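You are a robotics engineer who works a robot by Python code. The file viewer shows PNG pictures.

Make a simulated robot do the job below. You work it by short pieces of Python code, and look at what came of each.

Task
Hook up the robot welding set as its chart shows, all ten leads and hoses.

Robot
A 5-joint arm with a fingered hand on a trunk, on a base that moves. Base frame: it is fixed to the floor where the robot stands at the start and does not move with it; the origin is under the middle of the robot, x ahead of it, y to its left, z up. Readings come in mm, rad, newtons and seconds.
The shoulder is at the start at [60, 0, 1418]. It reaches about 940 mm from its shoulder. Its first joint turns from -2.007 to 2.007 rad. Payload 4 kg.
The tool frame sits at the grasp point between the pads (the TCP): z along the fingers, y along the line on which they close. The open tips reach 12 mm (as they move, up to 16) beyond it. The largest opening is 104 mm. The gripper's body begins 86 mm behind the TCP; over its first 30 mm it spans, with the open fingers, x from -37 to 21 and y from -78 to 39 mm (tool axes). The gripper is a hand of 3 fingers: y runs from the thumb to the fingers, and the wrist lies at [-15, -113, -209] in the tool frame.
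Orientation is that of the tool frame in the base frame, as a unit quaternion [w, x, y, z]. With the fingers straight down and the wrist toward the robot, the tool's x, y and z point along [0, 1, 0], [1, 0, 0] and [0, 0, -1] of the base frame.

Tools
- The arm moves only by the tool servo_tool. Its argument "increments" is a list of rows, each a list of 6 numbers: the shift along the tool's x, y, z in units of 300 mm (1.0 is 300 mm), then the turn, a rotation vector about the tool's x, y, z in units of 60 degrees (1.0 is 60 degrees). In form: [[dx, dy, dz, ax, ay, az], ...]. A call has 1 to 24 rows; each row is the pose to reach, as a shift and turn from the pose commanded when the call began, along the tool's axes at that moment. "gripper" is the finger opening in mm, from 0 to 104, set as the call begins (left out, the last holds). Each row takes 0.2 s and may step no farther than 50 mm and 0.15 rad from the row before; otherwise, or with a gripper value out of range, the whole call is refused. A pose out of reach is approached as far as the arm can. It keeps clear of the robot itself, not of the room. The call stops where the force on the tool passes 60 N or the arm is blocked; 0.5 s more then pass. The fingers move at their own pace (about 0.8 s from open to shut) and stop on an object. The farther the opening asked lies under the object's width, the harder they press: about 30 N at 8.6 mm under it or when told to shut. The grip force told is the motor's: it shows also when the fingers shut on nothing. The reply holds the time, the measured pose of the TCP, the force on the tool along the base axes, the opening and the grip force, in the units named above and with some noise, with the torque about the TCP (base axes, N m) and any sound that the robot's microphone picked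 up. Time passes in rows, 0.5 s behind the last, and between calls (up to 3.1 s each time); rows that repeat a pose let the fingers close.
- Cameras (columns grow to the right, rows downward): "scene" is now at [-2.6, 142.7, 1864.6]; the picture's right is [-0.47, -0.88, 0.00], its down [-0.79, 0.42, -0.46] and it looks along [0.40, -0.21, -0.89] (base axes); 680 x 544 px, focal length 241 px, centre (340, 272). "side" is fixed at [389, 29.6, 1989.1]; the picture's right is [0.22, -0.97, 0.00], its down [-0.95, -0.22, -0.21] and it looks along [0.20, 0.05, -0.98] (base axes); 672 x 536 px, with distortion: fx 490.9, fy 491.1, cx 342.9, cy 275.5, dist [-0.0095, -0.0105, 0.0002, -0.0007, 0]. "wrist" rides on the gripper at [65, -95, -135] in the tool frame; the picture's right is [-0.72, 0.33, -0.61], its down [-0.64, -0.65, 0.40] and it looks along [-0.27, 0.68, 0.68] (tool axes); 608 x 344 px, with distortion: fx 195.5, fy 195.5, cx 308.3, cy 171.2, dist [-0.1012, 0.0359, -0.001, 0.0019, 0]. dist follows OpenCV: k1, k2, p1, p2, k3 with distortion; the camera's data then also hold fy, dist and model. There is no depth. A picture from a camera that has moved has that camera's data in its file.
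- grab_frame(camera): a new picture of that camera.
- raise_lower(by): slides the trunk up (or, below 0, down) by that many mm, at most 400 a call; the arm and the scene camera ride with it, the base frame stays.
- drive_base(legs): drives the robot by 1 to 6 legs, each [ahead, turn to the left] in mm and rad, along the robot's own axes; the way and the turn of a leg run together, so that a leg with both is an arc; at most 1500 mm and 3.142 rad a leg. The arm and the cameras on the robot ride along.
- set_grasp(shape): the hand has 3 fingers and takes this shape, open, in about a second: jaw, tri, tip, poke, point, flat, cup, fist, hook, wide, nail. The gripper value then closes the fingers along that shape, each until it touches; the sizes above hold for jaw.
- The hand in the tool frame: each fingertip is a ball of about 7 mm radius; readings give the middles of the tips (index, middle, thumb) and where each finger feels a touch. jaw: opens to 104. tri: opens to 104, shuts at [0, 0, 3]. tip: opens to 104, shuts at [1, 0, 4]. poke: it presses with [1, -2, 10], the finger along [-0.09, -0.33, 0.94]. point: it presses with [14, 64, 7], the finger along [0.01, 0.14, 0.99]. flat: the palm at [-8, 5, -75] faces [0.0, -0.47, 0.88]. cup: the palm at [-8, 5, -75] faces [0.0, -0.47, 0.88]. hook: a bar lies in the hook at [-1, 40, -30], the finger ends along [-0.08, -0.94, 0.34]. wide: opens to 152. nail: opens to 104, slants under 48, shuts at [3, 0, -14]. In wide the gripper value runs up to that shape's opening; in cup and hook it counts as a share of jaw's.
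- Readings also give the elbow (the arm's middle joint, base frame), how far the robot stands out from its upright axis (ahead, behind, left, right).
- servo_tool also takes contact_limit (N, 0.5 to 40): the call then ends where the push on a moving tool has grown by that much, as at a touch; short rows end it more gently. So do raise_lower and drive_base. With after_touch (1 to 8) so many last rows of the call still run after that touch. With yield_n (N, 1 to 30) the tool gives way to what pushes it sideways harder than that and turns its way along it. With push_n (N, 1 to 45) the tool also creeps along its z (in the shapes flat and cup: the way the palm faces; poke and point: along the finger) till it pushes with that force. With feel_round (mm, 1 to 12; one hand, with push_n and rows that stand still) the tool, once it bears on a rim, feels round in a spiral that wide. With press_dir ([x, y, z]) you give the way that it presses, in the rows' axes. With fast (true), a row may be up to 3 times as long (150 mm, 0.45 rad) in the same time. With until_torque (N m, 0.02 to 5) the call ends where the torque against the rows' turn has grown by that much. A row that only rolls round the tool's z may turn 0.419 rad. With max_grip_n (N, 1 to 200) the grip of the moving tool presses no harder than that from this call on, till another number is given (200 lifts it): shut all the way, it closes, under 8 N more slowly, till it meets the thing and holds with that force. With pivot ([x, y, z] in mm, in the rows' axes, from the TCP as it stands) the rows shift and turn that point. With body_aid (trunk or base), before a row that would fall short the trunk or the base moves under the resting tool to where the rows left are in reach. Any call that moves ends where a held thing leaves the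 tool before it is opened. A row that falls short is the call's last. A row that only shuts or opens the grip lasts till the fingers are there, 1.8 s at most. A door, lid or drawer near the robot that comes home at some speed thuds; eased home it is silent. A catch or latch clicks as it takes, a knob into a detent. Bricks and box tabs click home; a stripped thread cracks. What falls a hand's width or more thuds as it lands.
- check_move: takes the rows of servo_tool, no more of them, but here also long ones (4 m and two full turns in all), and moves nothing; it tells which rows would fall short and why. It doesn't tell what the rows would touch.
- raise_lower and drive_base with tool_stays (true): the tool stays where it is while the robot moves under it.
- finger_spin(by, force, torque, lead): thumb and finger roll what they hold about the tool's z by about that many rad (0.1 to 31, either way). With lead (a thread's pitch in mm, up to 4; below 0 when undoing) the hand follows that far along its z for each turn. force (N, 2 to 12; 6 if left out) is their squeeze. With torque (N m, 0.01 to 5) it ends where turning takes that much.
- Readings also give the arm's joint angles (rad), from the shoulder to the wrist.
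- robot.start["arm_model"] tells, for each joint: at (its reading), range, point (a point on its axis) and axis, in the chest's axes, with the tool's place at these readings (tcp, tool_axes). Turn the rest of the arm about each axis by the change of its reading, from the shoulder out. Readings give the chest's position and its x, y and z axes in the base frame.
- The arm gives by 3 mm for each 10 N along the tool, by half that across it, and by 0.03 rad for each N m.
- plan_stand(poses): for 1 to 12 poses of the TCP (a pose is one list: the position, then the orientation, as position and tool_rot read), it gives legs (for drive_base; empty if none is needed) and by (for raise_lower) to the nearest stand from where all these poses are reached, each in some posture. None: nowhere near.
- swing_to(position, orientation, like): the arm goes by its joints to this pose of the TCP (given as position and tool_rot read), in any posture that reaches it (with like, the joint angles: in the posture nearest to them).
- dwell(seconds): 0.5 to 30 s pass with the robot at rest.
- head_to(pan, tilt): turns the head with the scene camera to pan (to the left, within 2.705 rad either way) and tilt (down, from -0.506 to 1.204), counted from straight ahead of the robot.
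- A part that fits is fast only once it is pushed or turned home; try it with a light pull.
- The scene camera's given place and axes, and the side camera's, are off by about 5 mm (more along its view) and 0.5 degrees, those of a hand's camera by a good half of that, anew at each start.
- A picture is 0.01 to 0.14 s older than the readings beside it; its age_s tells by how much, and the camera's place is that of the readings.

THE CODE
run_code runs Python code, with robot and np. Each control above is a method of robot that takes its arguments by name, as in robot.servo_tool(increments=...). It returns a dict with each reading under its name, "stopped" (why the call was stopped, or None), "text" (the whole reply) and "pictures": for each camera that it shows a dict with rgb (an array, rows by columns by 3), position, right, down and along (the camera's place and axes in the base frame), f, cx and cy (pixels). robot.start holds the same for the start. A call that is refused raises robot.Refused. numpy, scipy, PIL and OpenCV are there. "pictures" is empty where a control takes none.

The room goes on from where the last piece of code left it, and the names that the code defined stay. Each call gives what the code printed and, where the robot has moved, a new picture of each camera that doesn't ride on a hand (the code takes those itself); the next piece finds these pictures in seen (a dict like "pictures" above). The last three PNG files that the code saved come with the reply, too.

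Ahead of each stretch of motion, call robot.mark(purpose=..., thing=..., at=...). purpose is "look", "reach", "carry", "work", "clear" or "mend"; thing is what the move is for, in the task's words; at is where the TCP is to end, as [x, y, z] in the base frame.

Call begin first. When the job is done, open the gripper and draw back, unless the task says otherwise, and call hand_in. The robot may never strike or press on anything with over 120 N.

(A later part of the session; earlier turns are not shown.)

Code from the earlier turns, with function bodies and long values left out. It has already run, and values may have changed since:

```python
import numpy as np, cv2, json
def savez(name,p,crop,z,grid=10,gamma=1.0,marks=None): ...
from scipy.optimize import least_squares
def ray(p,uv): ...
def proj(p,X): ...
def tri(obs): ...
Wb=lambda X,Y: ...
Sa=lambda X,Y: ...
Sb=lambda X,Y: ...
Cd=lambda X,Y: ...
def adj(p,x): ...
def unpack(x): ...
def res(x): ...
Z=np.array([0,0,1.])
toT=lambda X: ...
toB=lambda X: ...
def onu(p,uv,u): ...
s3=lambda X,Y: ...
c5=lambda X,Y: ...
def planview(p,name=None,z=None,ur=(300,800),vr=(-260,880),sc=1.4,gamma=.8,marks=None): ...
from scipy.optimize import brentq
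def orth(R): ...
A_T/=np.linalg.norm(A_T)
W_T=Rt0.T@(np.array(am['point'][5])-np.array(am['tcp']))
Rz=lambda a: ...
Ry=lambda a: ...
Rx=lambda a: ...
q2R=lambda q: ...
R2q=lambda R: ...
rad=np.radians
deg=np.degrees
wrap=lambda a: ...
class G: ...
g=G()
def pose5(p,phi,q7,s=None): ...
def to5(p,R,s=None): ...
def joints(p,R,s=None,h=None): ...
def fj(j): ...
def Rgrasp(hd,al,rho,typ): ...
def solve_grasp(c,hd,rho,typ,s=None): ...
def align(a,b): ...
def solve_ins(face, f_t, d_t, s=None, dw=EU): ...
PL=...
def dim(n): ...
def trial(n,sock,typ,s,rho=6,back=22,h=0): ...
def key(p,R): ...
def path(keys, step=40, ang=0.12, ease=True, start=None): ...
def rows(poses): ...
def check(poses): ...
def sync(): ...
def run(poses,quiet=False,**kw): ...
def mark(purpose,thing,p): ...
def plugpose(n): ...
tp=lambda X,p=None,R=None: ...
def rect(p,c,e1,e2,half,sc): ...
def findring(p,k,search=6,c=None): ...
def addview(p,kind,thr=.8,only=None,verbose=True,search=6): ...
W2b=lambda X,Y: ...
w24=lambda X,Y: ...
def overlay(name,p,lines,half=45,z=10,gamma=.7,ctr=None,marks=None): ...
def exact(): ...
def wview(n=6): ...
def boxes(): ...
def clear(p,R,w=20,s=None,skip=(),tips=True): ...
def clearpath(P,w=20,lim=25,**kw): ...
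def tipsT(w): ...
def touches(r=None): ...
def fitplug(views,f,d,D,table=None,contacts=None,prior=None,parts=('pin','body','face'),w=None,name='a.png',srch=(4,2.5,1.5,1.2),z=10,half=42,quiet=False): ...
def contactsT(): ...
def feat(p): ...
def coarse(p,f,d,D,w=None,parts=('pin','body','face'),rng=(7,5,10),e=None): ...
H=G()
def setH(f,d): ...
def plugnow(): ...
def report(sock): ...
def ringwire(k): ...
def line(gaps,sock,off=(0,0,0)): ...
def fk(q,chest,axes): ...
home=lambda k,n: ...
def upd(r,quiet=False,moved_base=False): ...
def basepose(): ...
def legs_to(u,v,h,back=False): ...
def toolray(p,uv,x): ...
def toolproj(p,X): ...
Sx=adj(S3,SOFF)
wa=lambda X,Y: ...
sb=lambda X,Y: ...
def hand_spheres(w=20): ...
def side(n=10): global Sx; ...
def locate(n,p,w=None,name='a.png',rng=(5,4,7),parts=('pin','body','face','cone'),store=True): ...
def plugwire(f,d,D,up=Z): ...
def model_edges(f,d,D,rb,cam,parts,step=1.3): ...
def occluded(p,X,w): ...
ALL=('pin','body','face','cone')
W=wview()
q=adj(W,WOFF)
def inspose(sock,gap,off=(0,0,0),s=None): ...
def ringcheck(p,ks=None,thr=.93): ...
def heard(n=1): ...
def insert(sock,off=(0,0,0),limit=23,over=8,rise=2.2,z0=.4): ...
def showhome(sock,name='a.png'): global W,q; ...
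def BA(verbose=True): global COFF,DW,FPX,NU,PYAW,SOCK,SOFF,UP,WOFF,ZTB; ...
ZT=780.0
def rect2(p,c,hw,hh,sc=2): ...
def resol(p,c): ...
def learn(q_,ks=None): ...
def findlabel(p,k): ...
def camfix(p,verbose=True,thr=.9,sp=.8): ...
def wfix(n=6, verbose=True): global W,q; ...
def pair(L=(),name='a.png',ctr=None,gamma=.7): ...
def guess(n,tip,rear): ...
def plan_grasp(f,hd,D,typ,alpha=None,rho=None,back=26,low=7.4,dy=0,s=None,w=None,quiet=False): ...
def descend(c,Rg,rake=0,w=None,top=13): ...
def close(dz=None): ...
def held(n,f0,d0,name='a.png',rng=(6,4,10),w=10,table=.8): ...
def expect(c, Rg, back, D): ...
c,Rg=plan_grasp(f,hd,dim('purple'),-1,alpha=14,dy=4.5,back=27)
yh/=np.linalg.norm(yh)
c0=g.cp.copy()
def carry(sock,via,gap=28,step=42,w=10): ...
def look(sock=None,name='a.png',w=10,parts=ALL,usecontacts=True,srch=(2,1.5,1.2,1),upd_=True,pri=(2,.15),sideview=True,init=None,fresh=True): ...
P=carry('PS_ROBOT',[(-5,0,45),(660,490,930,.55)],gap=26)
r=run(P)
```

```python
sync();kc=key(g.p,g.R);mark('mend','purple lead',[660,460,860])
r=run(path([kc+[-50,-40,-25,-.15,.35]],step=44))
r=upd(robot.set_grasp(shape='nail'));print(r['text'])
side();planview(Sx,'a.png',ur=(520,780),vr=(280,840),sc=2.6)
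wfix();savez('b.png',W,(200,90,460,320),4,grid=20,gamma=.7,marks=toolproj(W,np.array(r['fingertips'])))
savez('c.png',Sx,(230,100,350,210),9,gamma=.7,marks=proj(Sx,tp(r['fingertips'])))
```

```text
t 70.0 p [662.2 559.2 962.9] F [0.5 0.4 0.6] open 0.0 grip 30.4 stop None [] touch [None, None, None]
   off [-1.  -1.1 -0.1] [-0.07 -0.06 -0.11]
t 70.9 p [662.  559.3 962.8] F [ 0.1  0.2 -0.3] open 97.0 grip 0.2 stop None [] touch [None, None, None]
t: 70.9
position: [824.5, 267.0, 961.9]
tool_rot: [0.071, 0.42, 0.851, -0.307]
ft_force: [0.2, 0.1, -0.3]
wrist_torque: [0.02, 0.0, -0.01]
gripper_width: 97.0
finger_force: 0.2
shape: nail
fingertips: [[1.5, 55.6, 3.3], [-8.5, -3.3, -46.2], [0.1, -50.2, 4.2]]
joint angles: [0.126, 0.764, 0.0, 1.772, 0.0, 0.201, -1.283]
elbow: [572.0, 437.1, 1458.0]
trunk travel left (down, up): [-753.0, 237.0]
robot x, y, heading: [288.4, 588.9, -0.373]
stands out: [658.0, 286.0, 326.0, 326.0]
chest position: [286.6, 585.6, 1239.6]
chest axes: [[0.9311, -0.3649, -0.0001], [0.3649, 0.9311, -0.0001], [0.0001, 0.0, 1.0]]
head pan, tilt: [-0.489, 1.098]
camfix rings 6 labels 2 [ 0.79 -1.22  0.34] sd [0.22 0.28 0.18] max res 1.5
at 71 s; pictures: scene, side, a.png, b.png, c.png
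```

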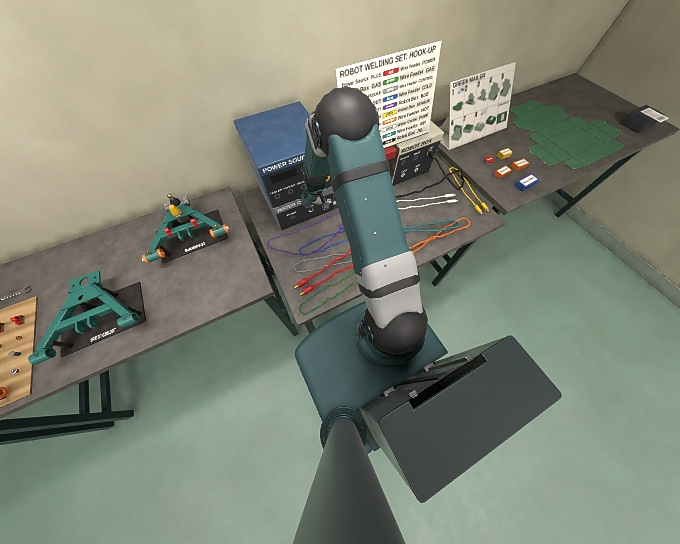

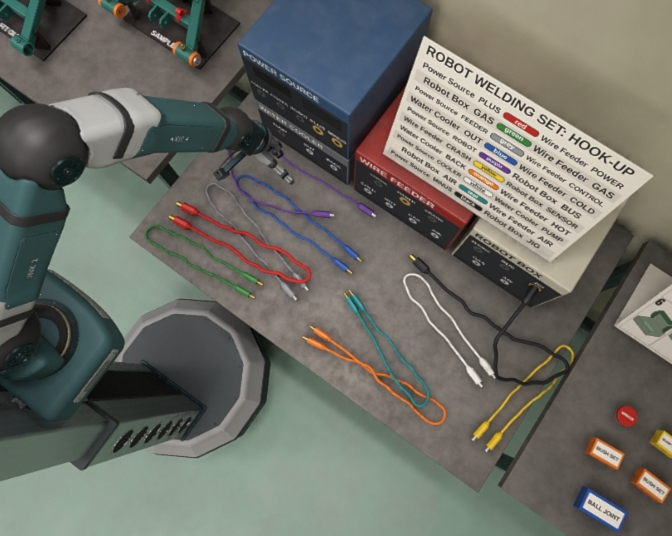

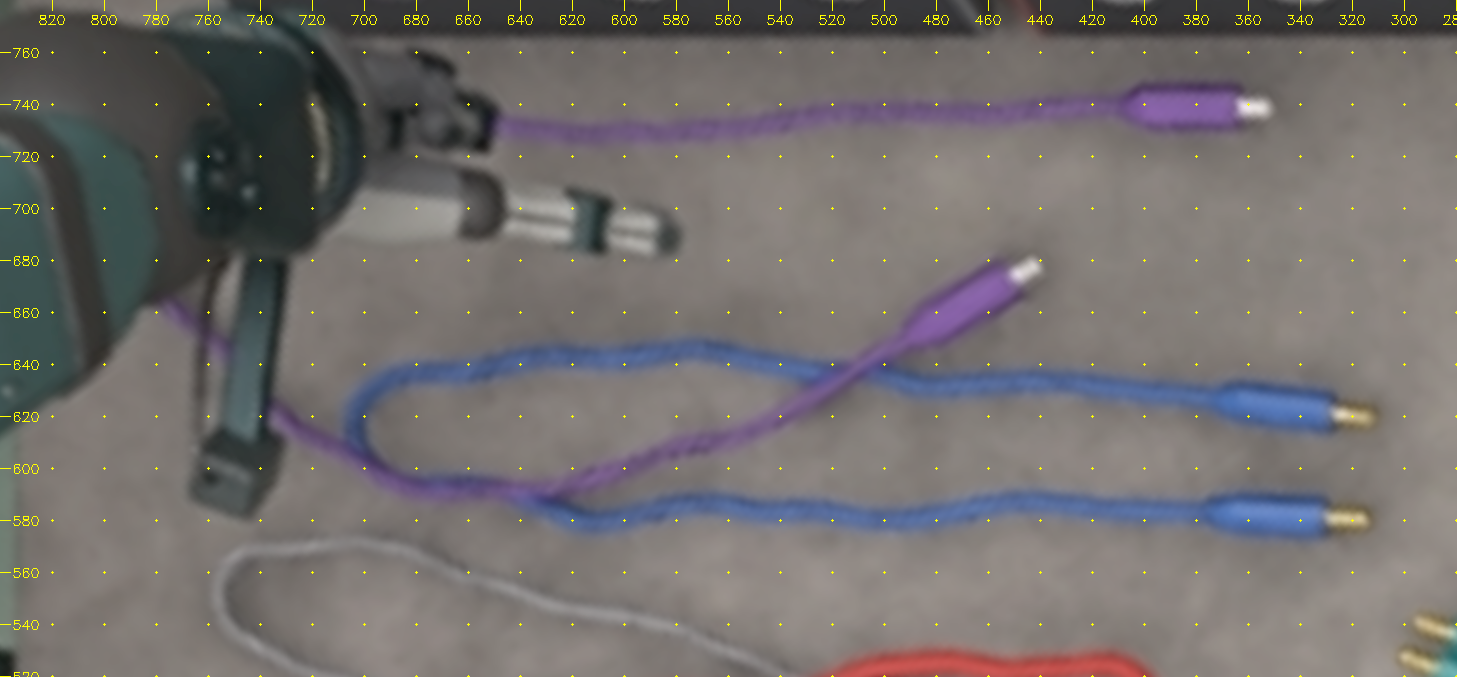

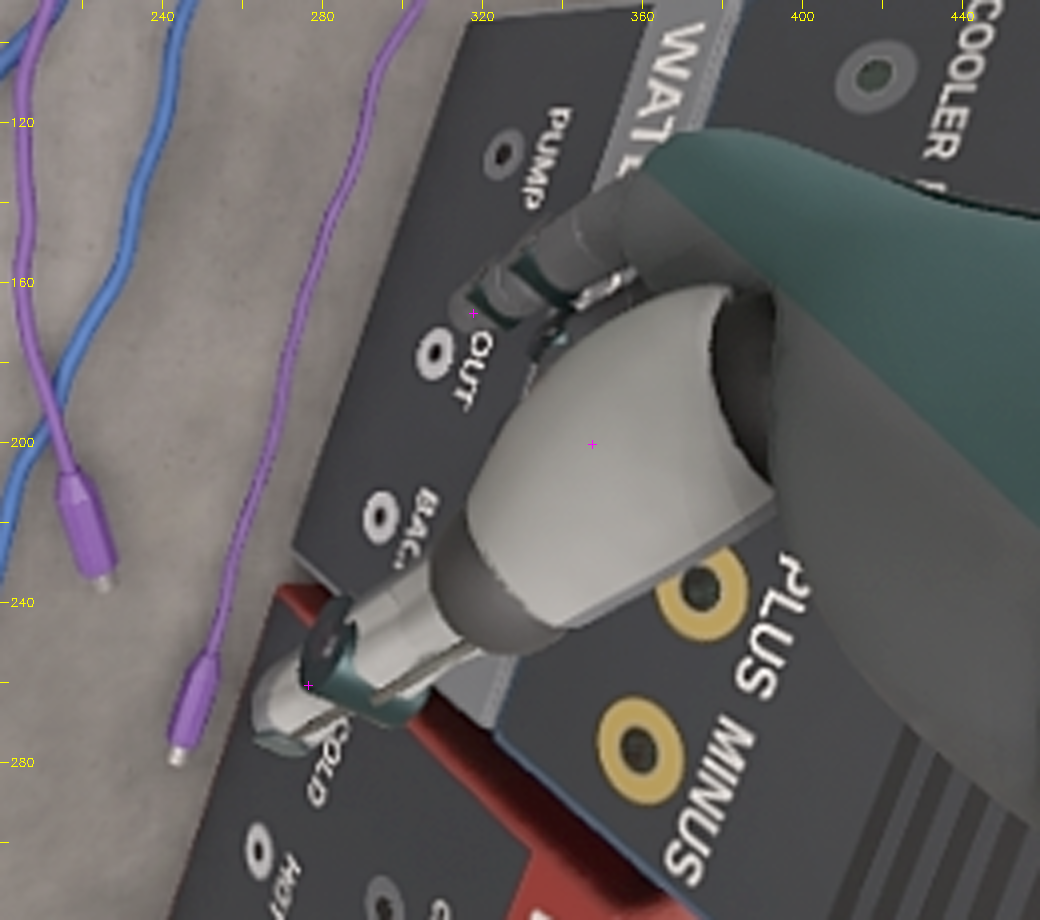

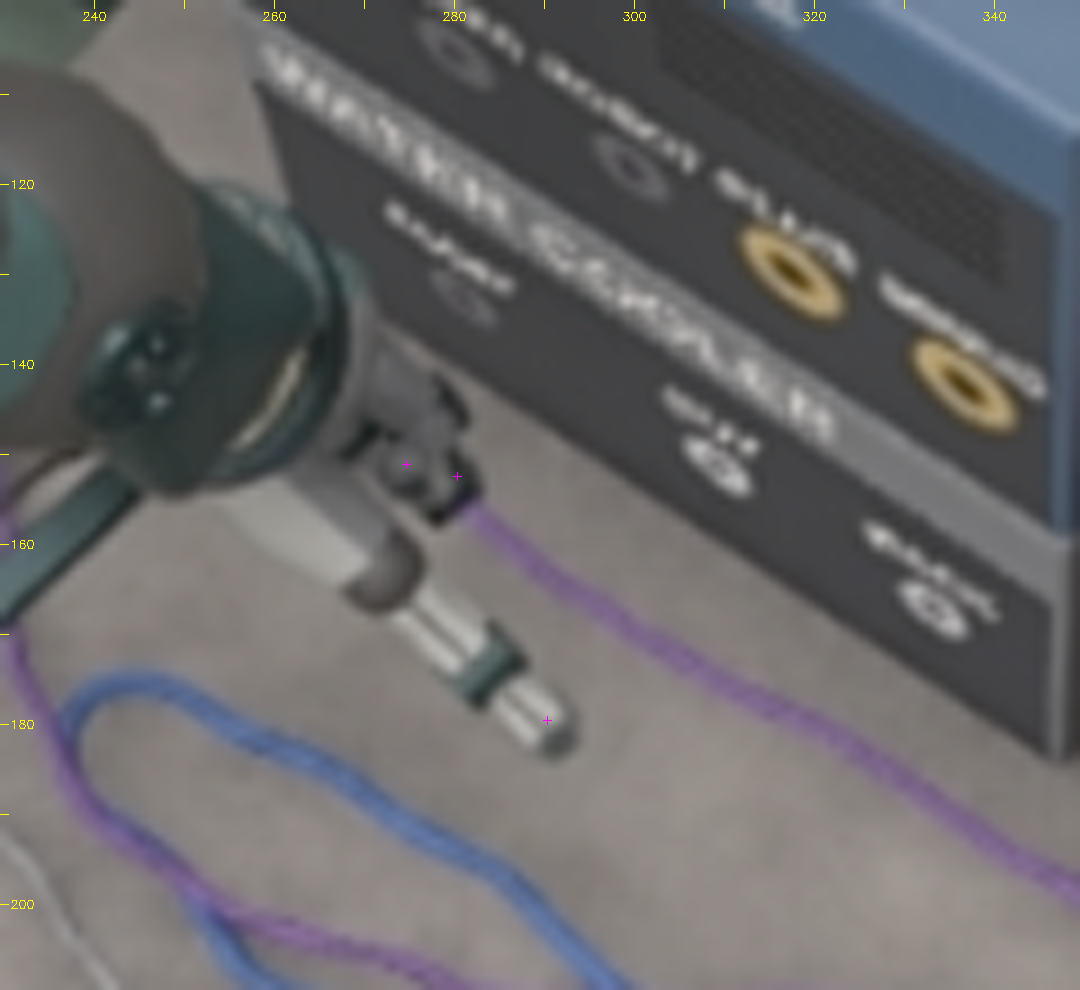

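```python
guess('purple2',(678,440),(655,483));f,d=locate('purple2',Sx,name=None)
cpt=f-27*d;hh=brentq(lambda h_:to5(cpt,Rgrasp(h_,rad(16),0,-1))[2],-2.2,-1.);Rg=Rgrasp(hh,rad(16),0,-1);print(deg(hh),cpt)
c=np.r_[cpt[:2]+[-1,0],ZT+35];sync();P=path([key(c,Rg)+[0,15,40,0,-.1],key(c,Rg)],step=40)
mark('mend','purple lead',c);r=run(P,gripper=32);print(r['fingertips'])
wfix();side();savez('b.png',W,(220,130,400,290),6,grid=20,gamma=.7,marks=toolproj(W,np.array(r['fingertips'])))
c_=proj(Sx,tp([0,0,0]));savez('c.png',Sx,(c_[0]-35,c_[1]-35,c_[0]+35,c_[1]+35),13,gamma=.7,marks=proj(Sx,tp(r['fingertips'])))
```

```text
face [673.1 450.8 787.9] heading -59.9 pitch -0.1 rb 8.7 n [55] rms 0.74 sd [0.4 0.4 0.2 1.1 0.5 0.3]
-87.43436779733958 [659.538 474.138 787.911]
t 74.0 p [655.8 472.6 815.9] F [-0.7  0.2  0.5] open 31.6 grip 0.0 stop None [] touch [None, None, None]
   off [-2.7 -1.6  0.9] [-0.13  0.25 -0.18]
[[2.5, 23.6, -14.3], [-8.5, -4.7, -47.6], [1.9, -24.3, -14.9]]
camfix rings 3 labels 1 [-0.14 -0.77  0.39] sd [0.2  0.18 0.15] max res 1.5
at 74 s; pictures: scene, side, b.png, c.png
```

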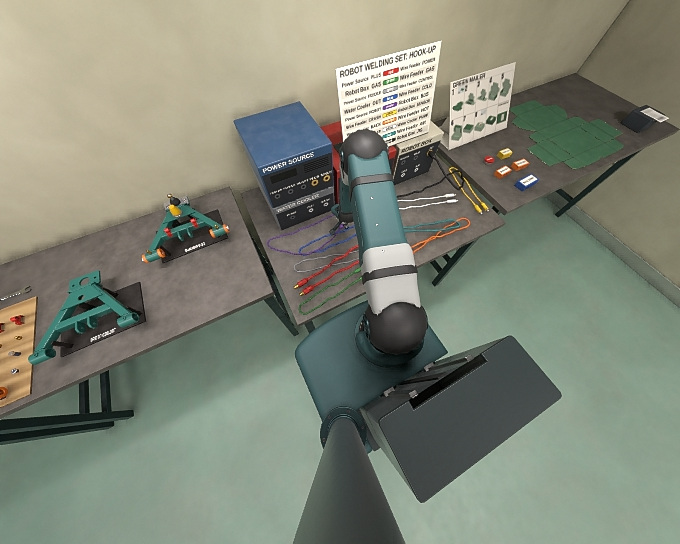

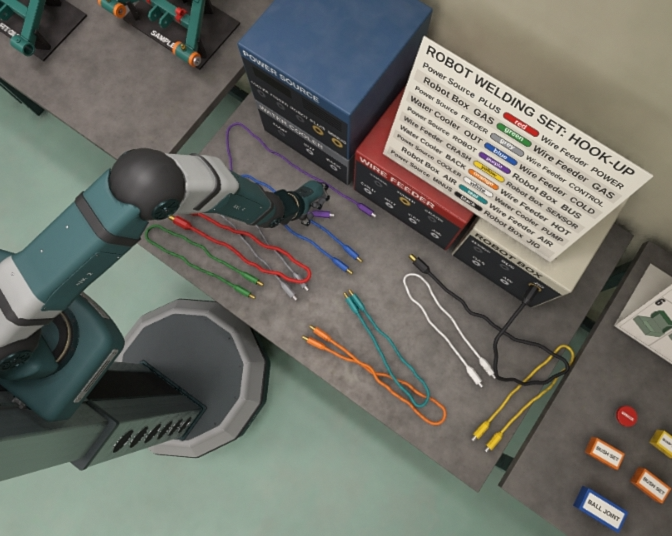

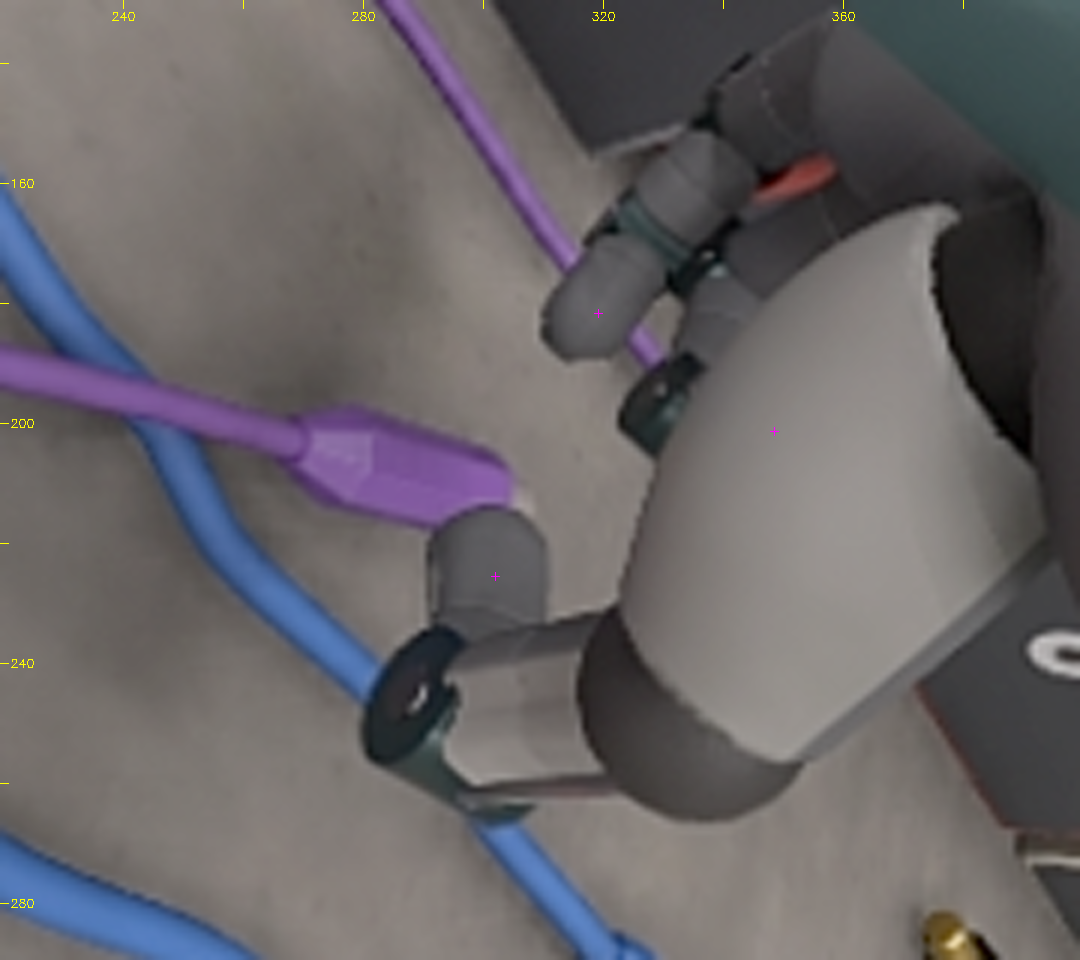

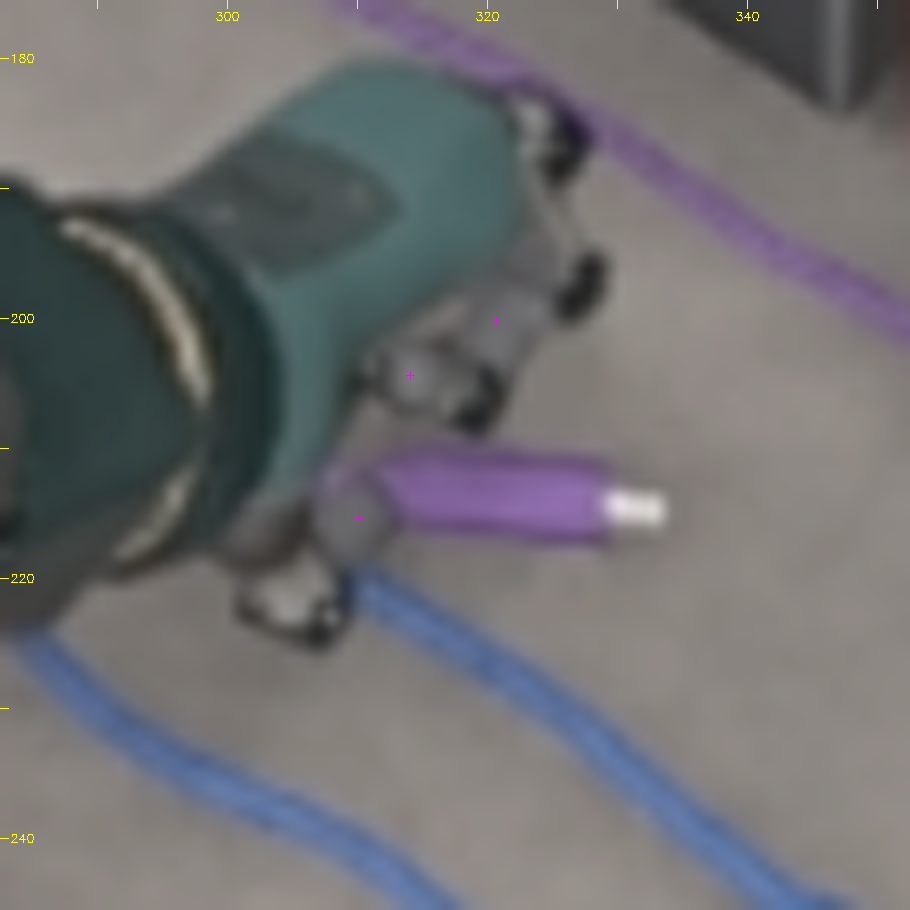

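```python
wa=lambda X,Y:np.array([220+X/6-.5,130+Y/6-.5]);x0,y0=int(round(c_[0]-35)),int(round(c_[1]-35));sb=lambda X,Y:np.array([x0+X/13-.5,y0+Y/13-.5])
print('tIP',toolray(W,wa(450,720),2),'tIP face',toolray(W,wa(415,697),11),'tMCP',toolray(W,wa(670,715),3),'tend',toolray(W,wa(488,505),2))
print('iDIP',toolray(W,wa(650,235),3),'iDIP face',toolray(W,wa(603,222),11),'iPIP',toolray(W,wa(760,125),5),'iPIP face',toolray(W,wa(725,85),13),'iend',toolray(W,wa(560,350),2.5))
for n,a,b in [('tIP',(450,720),(305,615)),('mDIP',(670,410),(470,400)),('mPIP',(720,270),(580,290))]:
    X,e=tri([(q,wa(*a)),(Sx,sb(*b))]);print(n,(g.R.T@(toT(X)-g.p)).round(1),e)
```

```text
tIP [  2.    -44.731 -18.342] tIP face [ 11.    -48.228 -25.982] tMCP [  3.    -49.934 -56.963] tend [ 2.    -9.832 -4.883]
iDIP [  3.     37.261 -21.207] iDIP face [ 11.     32.857 -20.439] iPIP [  5.     46.219 -43.934] iPIP face [ 13.    47.21 -43.88] iend [ 2.5   19.148 -7.152]
tIP [  0.1 -44.7 -14.6] [array([-0.89,  1.98]), array([ 0.18, -0.56])]
mDIP [ -8.    5.2 -25.6] [array([-0.57,  2.17]), array([-0.01, -0.76])]
mPIP [-10.9  36.7 -22.7] [array([-0.67,  3.32]), array([-0.18, -1.3 ])]
at 74 s; pictures: none, as the robot has not moved
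```

```python
SHAPE='nail';_hs_jaw=hand_spheres
def hand_spheres(w=20):
    if SHAPE=='jaw':return _hs_jaw(w)
    S=[];h=w/2+8
    def cap(a,b,r0,r1,n):
        for t in np.linspace(0,1,n):S.append(np.r_[np.array(a)*(1-t)+np.array(b)*t,r0*(1-t)+r1*t])
    cap((2.5,h,-14.4),(3,h+12.5,-21),7.3,8.5,3);cap((4,h*.8+22,-32),(5,h*.5+34,-44),8.5,9,2);cap((6,38,-55),(8,29,-74),10,13,3)
    cap((-8.5,-4.7,-47),(-8.5,1,-34),7.5,8.5,2);cap((-9,12,-31),(-11,25,-32),8.5,9,2);cap((-12,27,-45),(-13,29,-74),9,13,3)
    cap((2,-h,-14.8),(2,-h-21,-20),8,10.5,4);cap((2,-h*.8-28,-35),(3,-h*.5-38,-57),10,14,3);cap((4,-46,-68),(4,-44,-84),18,19,2)
    cap((-4,12,-88),(-6,-42,-108),25,28,4)
    cap(W_T+A_T*115,W_T,34,43,5)
    S.append(np.r_[71,-103,-144,19]);cap((60,-105,-150),(10,-95,-170),8,8,4)
    return np.array(S)
PINCH=np.array([2.2,0,-14.6]);NAILZ=-6.3
def plan_nail(pt,hd,typ,alpha=None,rho=0,s=None,press=0,quiet=False):
    # pt: (u,v) of the pinch point; nails at the table when press=0
    c=np.r_[pt[:2],ZT];hh=hd
    for i in range(3):
        if alpha is None:al,R=solve_grasp(c,hd,rad(rho),typ,s)
        else:
            al=rad(alpha);hh=brentq(lambda h_:to5(c,Rgrasp(h_,al,rad(rho),typ),s)[2],hd-1.,hd+1.);R=Rgrasp(hh,al,rad(rho),typ)
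        c=np.r_[pt[:2],0]-R@PINCH;c[2]=ZT-press-min((R@[x,0,NAILZ])[2] for x in(-1.5,6))
    if not quiet:print('alpha %.1f turn %.1f'%(deg(al),deg(wrap(hh-hd))),fj(joints(c,R,s)),'TCP',c.round(1))
    return c,R
f,d,hd=plugpose('purple2');pt=(f-27*d)[:2]
c1,R1=plan_nail(pt+[-3,0],hd,-1,20);c2,R2=plan_nail(pt+[27,2],hd,-1,20)
sync();ks=[key(c1,R1)+[0,0,22,0,0],key(c1,R1)+[0,0,9,0,0],key(c1,R1)*.6+key(c2,R2)*.4+[0,0,7.5,0,0],key(c1,R1)*.2+key(c2,R2)*.8+[0,0,6,0,0],key(c2,R2)+[0,0,3,0,0],key(c2,R2)+[0,0,0,0,0]]
P=[(k_[:3],pose5(k_[:3],k_[3],k_[4])) for k_ in ks];print(clearpath(P,26,20))
mark('mend','purple lead',c2);r=run(P,gripper=28);print(r['fingertips'])
wfix();side();H.f=PINCH+[-25,0,9];H.d=np.array([-.94,0,.34]);pair(name='a.png')
```

```text
alpha 20.0 turn -23.6 D527 r457 radial-18 j1 -19 j2 1.25 j4 1.65 j6 -0.48 roll-31 pitch49 TCP [657.3 467.1 776.1]
alpha 20.0 turn -22.5 D551 r485 radial-17 j1 -18 j2 1.28 j4 1.54 j6 -0.40 roll-31 pitch49 TCP [687.5 469.1 776.1]
{'table': (1.4, 15, 5)}
t 75.5 p [689.7 470.1 777.1] F [ 0.1  0.6 -0.1] open 27.1 grip 0.0 stop None [] touch [None, None, None]
   off [2.2 1.  1. ] [ 0.08 -0.   -0.09]
[[2.5, 20.7, -13.2], [-8.5, -4.7, -47.6], [2.0, -21.6, -15.6]]
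camfix rings 1 labels 0 [-0.27  0.43  0.35] sd [0.22 0.55 0.75] max res 0.1
at 75 s; pictures: scene, side, a.png
```

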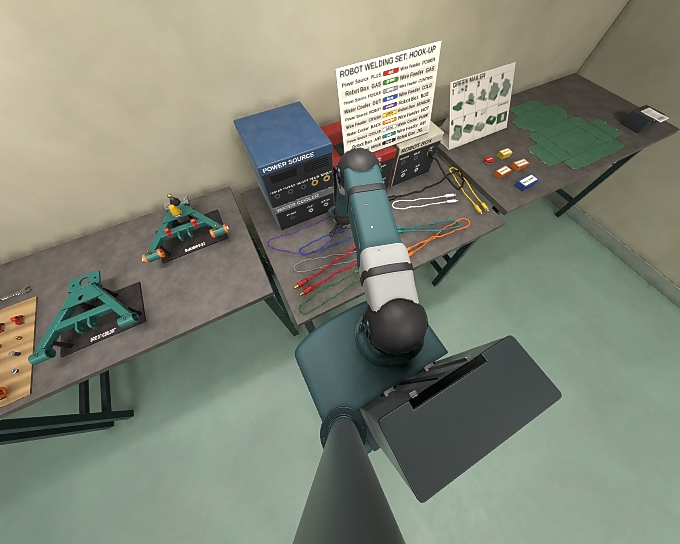

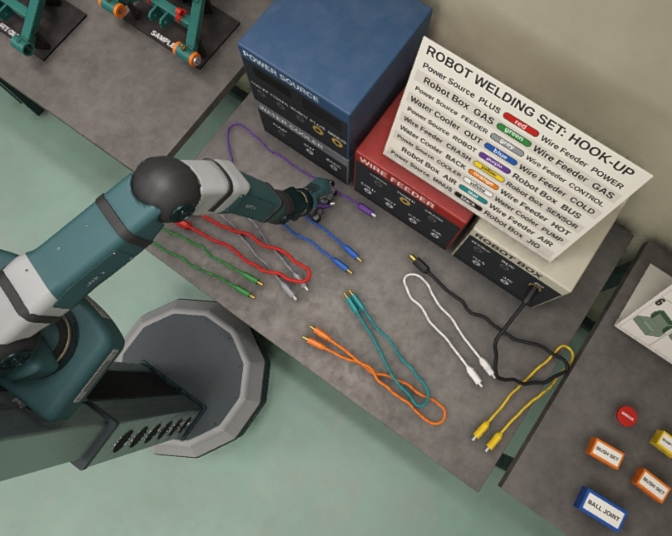

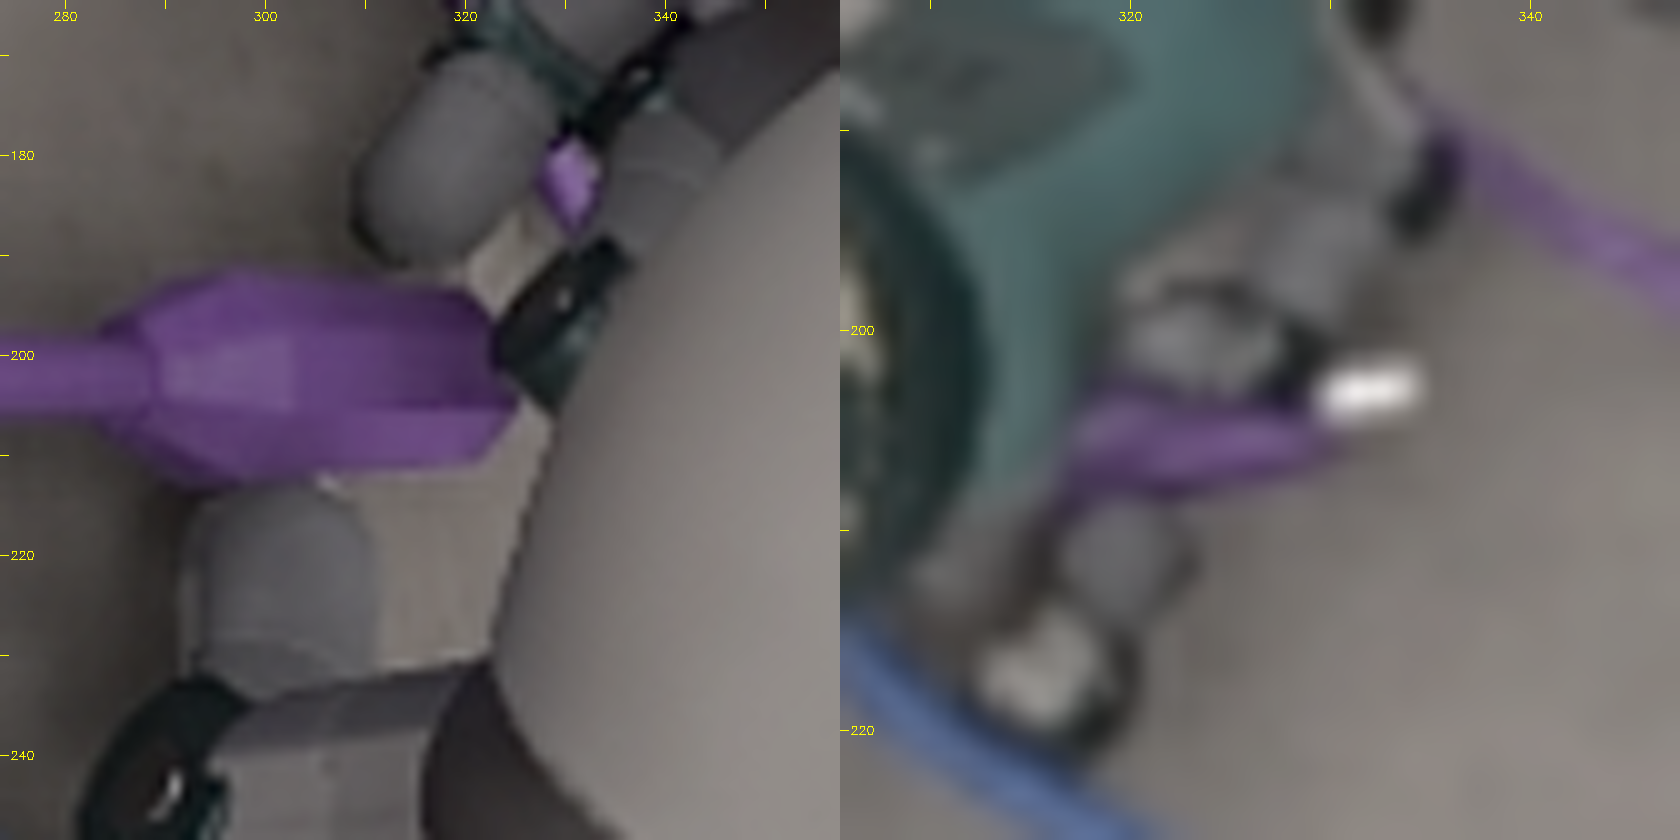

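```python
PL['purple2']=(704,455,-45);f,d=locate('purple2',q,27,name='b.png',rng=(7,7,12))
hd=np.arctan2(d[1],d[0]);c,Rg=plan_nail((f-22*d)[:2],rad(-80),-1,22,press=.5);print(c-g.p)
sync();mark('mend','purple lead',c)
dn=[float(x) for x in g.R.T@-Z]
r=run([(c,Rg)]*3,push_n=3,press_dir=dn);print(r['fingertips'])
r=run([(g.cp,g.cR)]*5,push_n=3,press_dir=dn,gripper=0,max_grip_n=6);print(r['fingertips'],r['text'])
wfix();side();pair(name='a.png')
```

```text
face [702.7 462.  787.9] heading -45.7 pitch -0.0 rb 8.1 n [29] rms 0.73 sd [0.4 0.4 0.2 0.6 0.5 0.1]
alpha 22.0 turn -0.1 D550 r483 radial-17 j1 -17 j2 1.28 j4 1.54 j6 -0.42 roll-34 pitch48 TCP [688.6 470.4 775.9]
[-0.966  0.633 -0.738]
t 76.2 p [688.7 470.3 775.8] F [0.9 0.  2.7] open 27.7 grip 0.1 stop None ['mean force: [0.26, -0.63, 3.75]'] touch [[5.8, 17.1, -6.7], None, None]
[[2.0, 21.2, -14.4], [-8.5, -4.7, -47.6], [2.0, -21.6, -15.6]]
t 77.9 p [689.1 470.8 775.7] F [0.6 1.2 3.5] open 14.0 grip 5.5 stop None ['mean force: [0.52, -0.2, 2.43]'] touch [[4.5, 9.2, -10.1], None, [4.1, -8.8, -15.9]]
[[2.9, 12.3, -14.2], [-9.0, -4.3, -55.4], [2.9, -15.4, -15.8]] t: 77.9
position: [815.6, 175.2, 775.4]
tool_rot: [0.121, 0.766, 0.614, -0.147]
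ft_force: [1.0, 0.9, 3.5]
mean force: [0.52, -0.2, 2.43]
wrist_torque: [0.05, -0.01, -0.01]
gripper_width: 14.0
finger_force: 5.5
shape: nail
fingertips: [[2.9, 12.3, -14.2], [-9.0, -4.3, -55.4], [2.9, -15.4, -15.8]]
touch: [[4.5, 9.2, -10.1], -, [4.1, -8.8, -15.9]]
joint angles: [0.302, 1.283, 0.0, 1.543, 0.0, -0.426, -0.588]
elbow: [607.6, 352.4, 1299.6]
joints allow a turn about the tool's z of: [0.0, 0.0]
trunk travel left (down, up): [-753.0, 237.0]
robot x, y, heading: [288.4, 588.9, -0.373]
stands out: [696.0, 286.0, 326.0, 326.0]
chest position: [286.4, 585.7, 1239.7]
chest axes: [[0.9311, -0.3648, 0.0002], [0.3648, 0.9311, -0.0001], [-0.0002, 0.0001, 1.0]]
head pan, tilt: [-0.489, 1.098]
camfix rings 1 labels 0 [-0.45 -0.96 -0.34] sd [0.27 0.58 0.83] max res 0.1
at 78 s; pictures: scene, side, b.png, a.png
```

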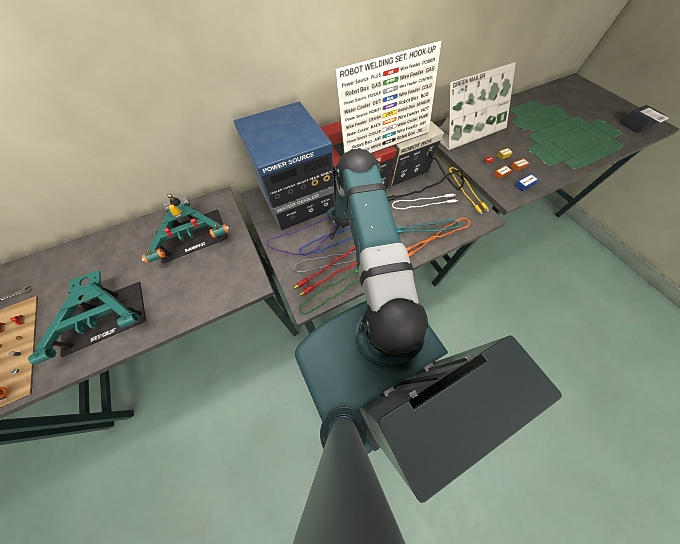

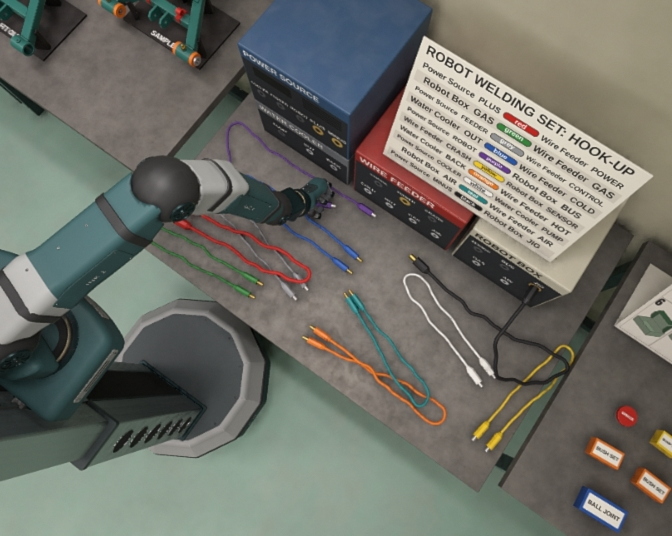

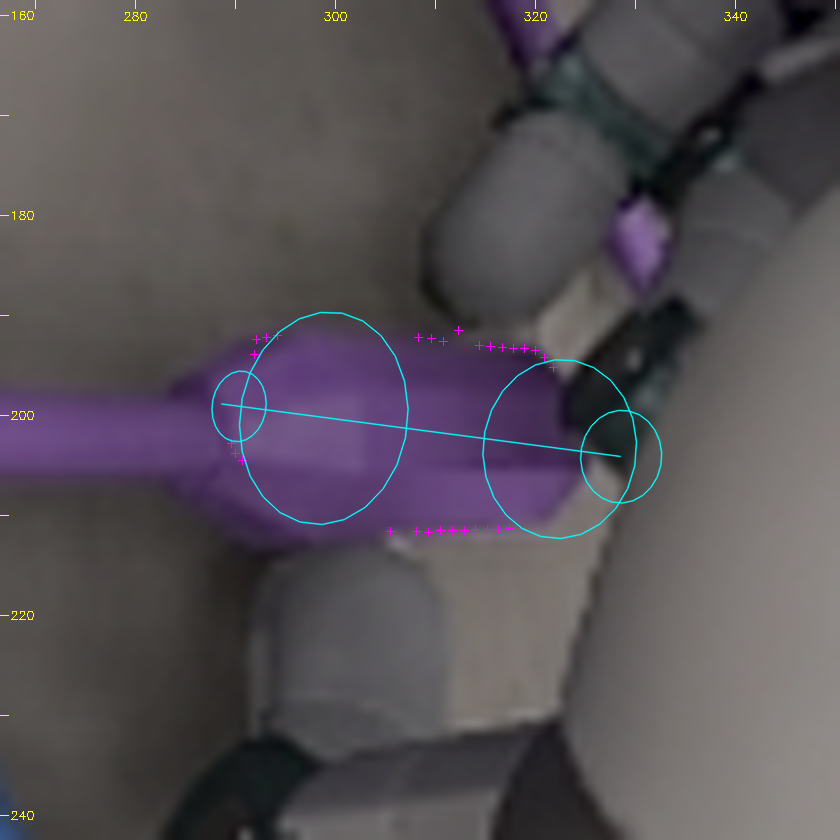

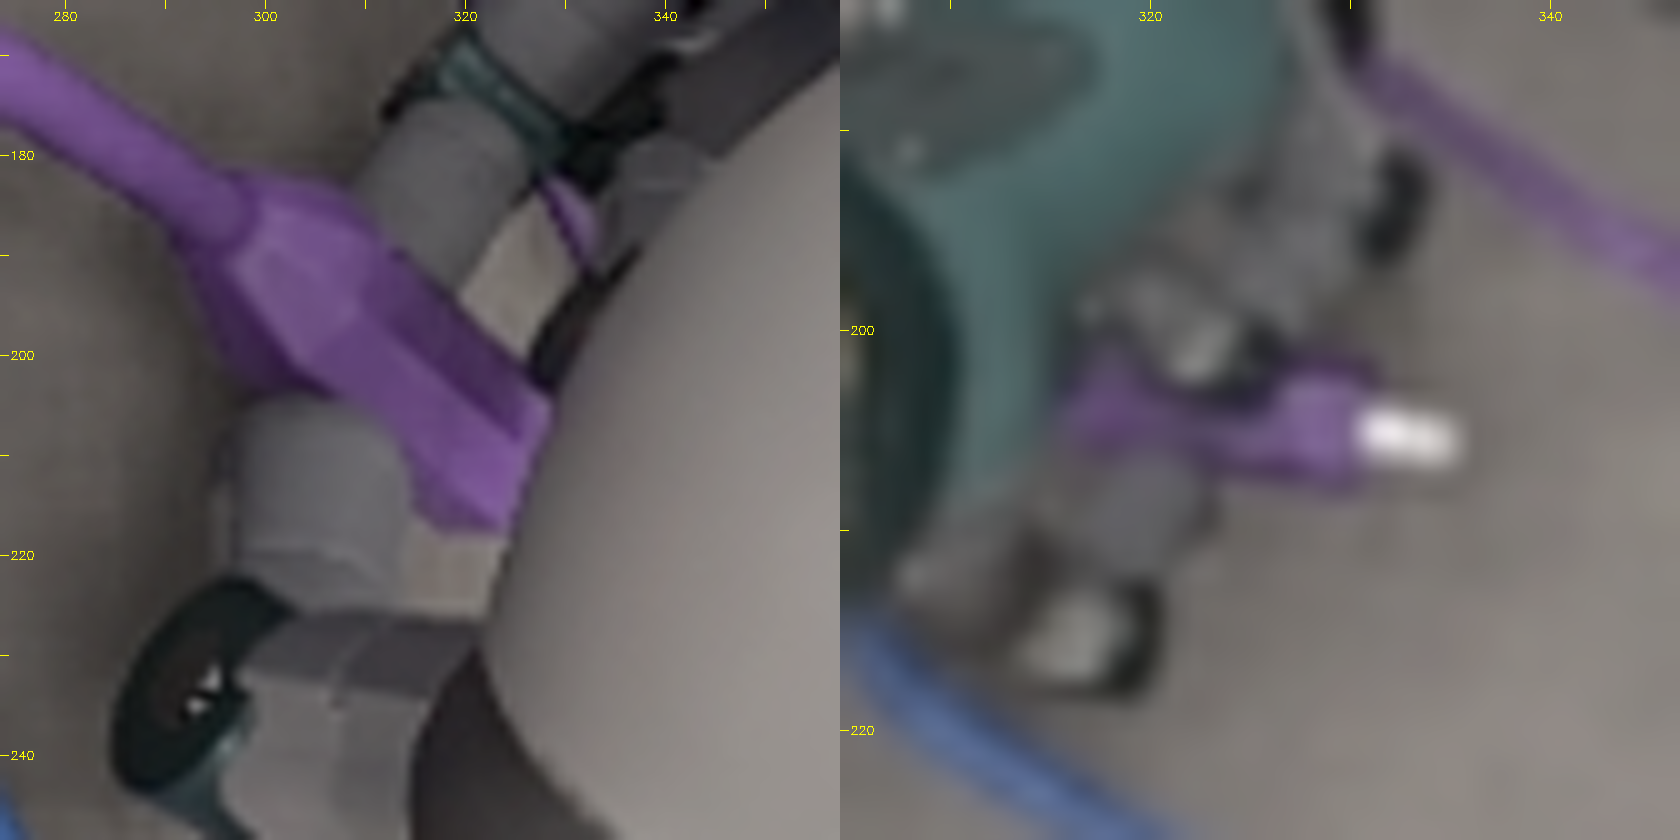

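```python
def init2(tipS,rearW,D):
    # first guess from the pin's end in the side picture and the cone's end in the wrist picture, through the pinch
    o1,v1=toT(Sx['position']),toT(ray(Sx,tipS));o2,v2=toT(q['position']),toT(ray(q,rearW));pc=g.p+g.R@PINCH;Lt=D['pin']+D['L']+D['CL']-1
    def rs(x):
        a=o1+v1*x[0];b=o2+v2*x[1];d=(a-b)/np.linalg.norm(a-b);return np.r_[np.linalg.norm(a-b)-Lt,np.cross(pc-a,d)*.5]
    x=least_squares(rs,[np.linalg.norm(pc-o1),np.linalg.norm(pc-o2)-10]).x;a=o1+v1*x[0];b=o2+v2*x[1];d=(a-b)/np.linalg.norm(a-b);return a-D['pin']*d,d
f1,d1=init2([335,205.6],[295.5,186],dim('purple'));print(f1,d1)
f,d=fitplug([q,Sx],f1,d1,dim('purple'),w=14,srch=(2.5,2,1.5,1.2,1),parts=ALL,name='b.png');setH(f,d);print(H.f,H.d,'pinch at',((g.p+g.R@PINCH-f)@d),g.R.T@np.cross(d,np.cross(f-g.p-g.R@PINCH,d)))
sync();mark('carry','purple lead',inspose('PS_ROBOT',0)[0])
r=run([(g.cp+Z*z_,g.cR) for z_ in(1,4,10,18,26)],gripper=0,max_grip_n=200);print(r['fingertips'])
look(w=12,usecontacts=False,pri=(3,.3),srch=(3,2,1.5,1.2,1))
```

```text
[696.069 463.207 787.225] [ 0.448 -0.892 -0.061]
face [694.  458.3 792.9] heading -75.5 pitch 12.8 rb 8.2 n [27, 23] rms 0.57 sd [0.5 1.  1.1 3.1 4.3 0.1]
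[-19.721   2.529 -10.683] [-0.983  0.083  0.161] pinch at -22.39851981373445 [0.107 0.678 0.307]
t 79.4 p [689.3 471.2 800.8] F [ 0.3  0.4 -0.6] open 9.8 grip 13.2 stop None [] touch [[3.8, 7.9, -13.0], None, [4.2, -9.2, -16.2]]
   off [ 0.2 -0.7 -0.8] [-0.09  0.12  0.15]
[[5.2, 11.9, -13.8], [-9.2, -2.2, -60.1], [3.1, -13.4, -15.8]]
camfix rings 3 labels 1 [-0.9   0.51 -0.51] sd [0.2  0.15 0.14] max res 1.4
face [694.6 458.1 814.2] heading -76.8 pitch 11.7 rb 8.1 n [31, 28] rms 0.76 sd [0.6 0.9 1.  2.9 3.6 0.1]
  moved in hand: face [1.4 1.5 3.1] axis [ 0.1 -1.5  1.2] contacts [np.float64(5.4), np.float64(12.6)]
  in hand [-18.3   4.   -7.6] [-0.982  0.057  0.182]
at 79 s; pictures: scene, side, b.png, a.png
```

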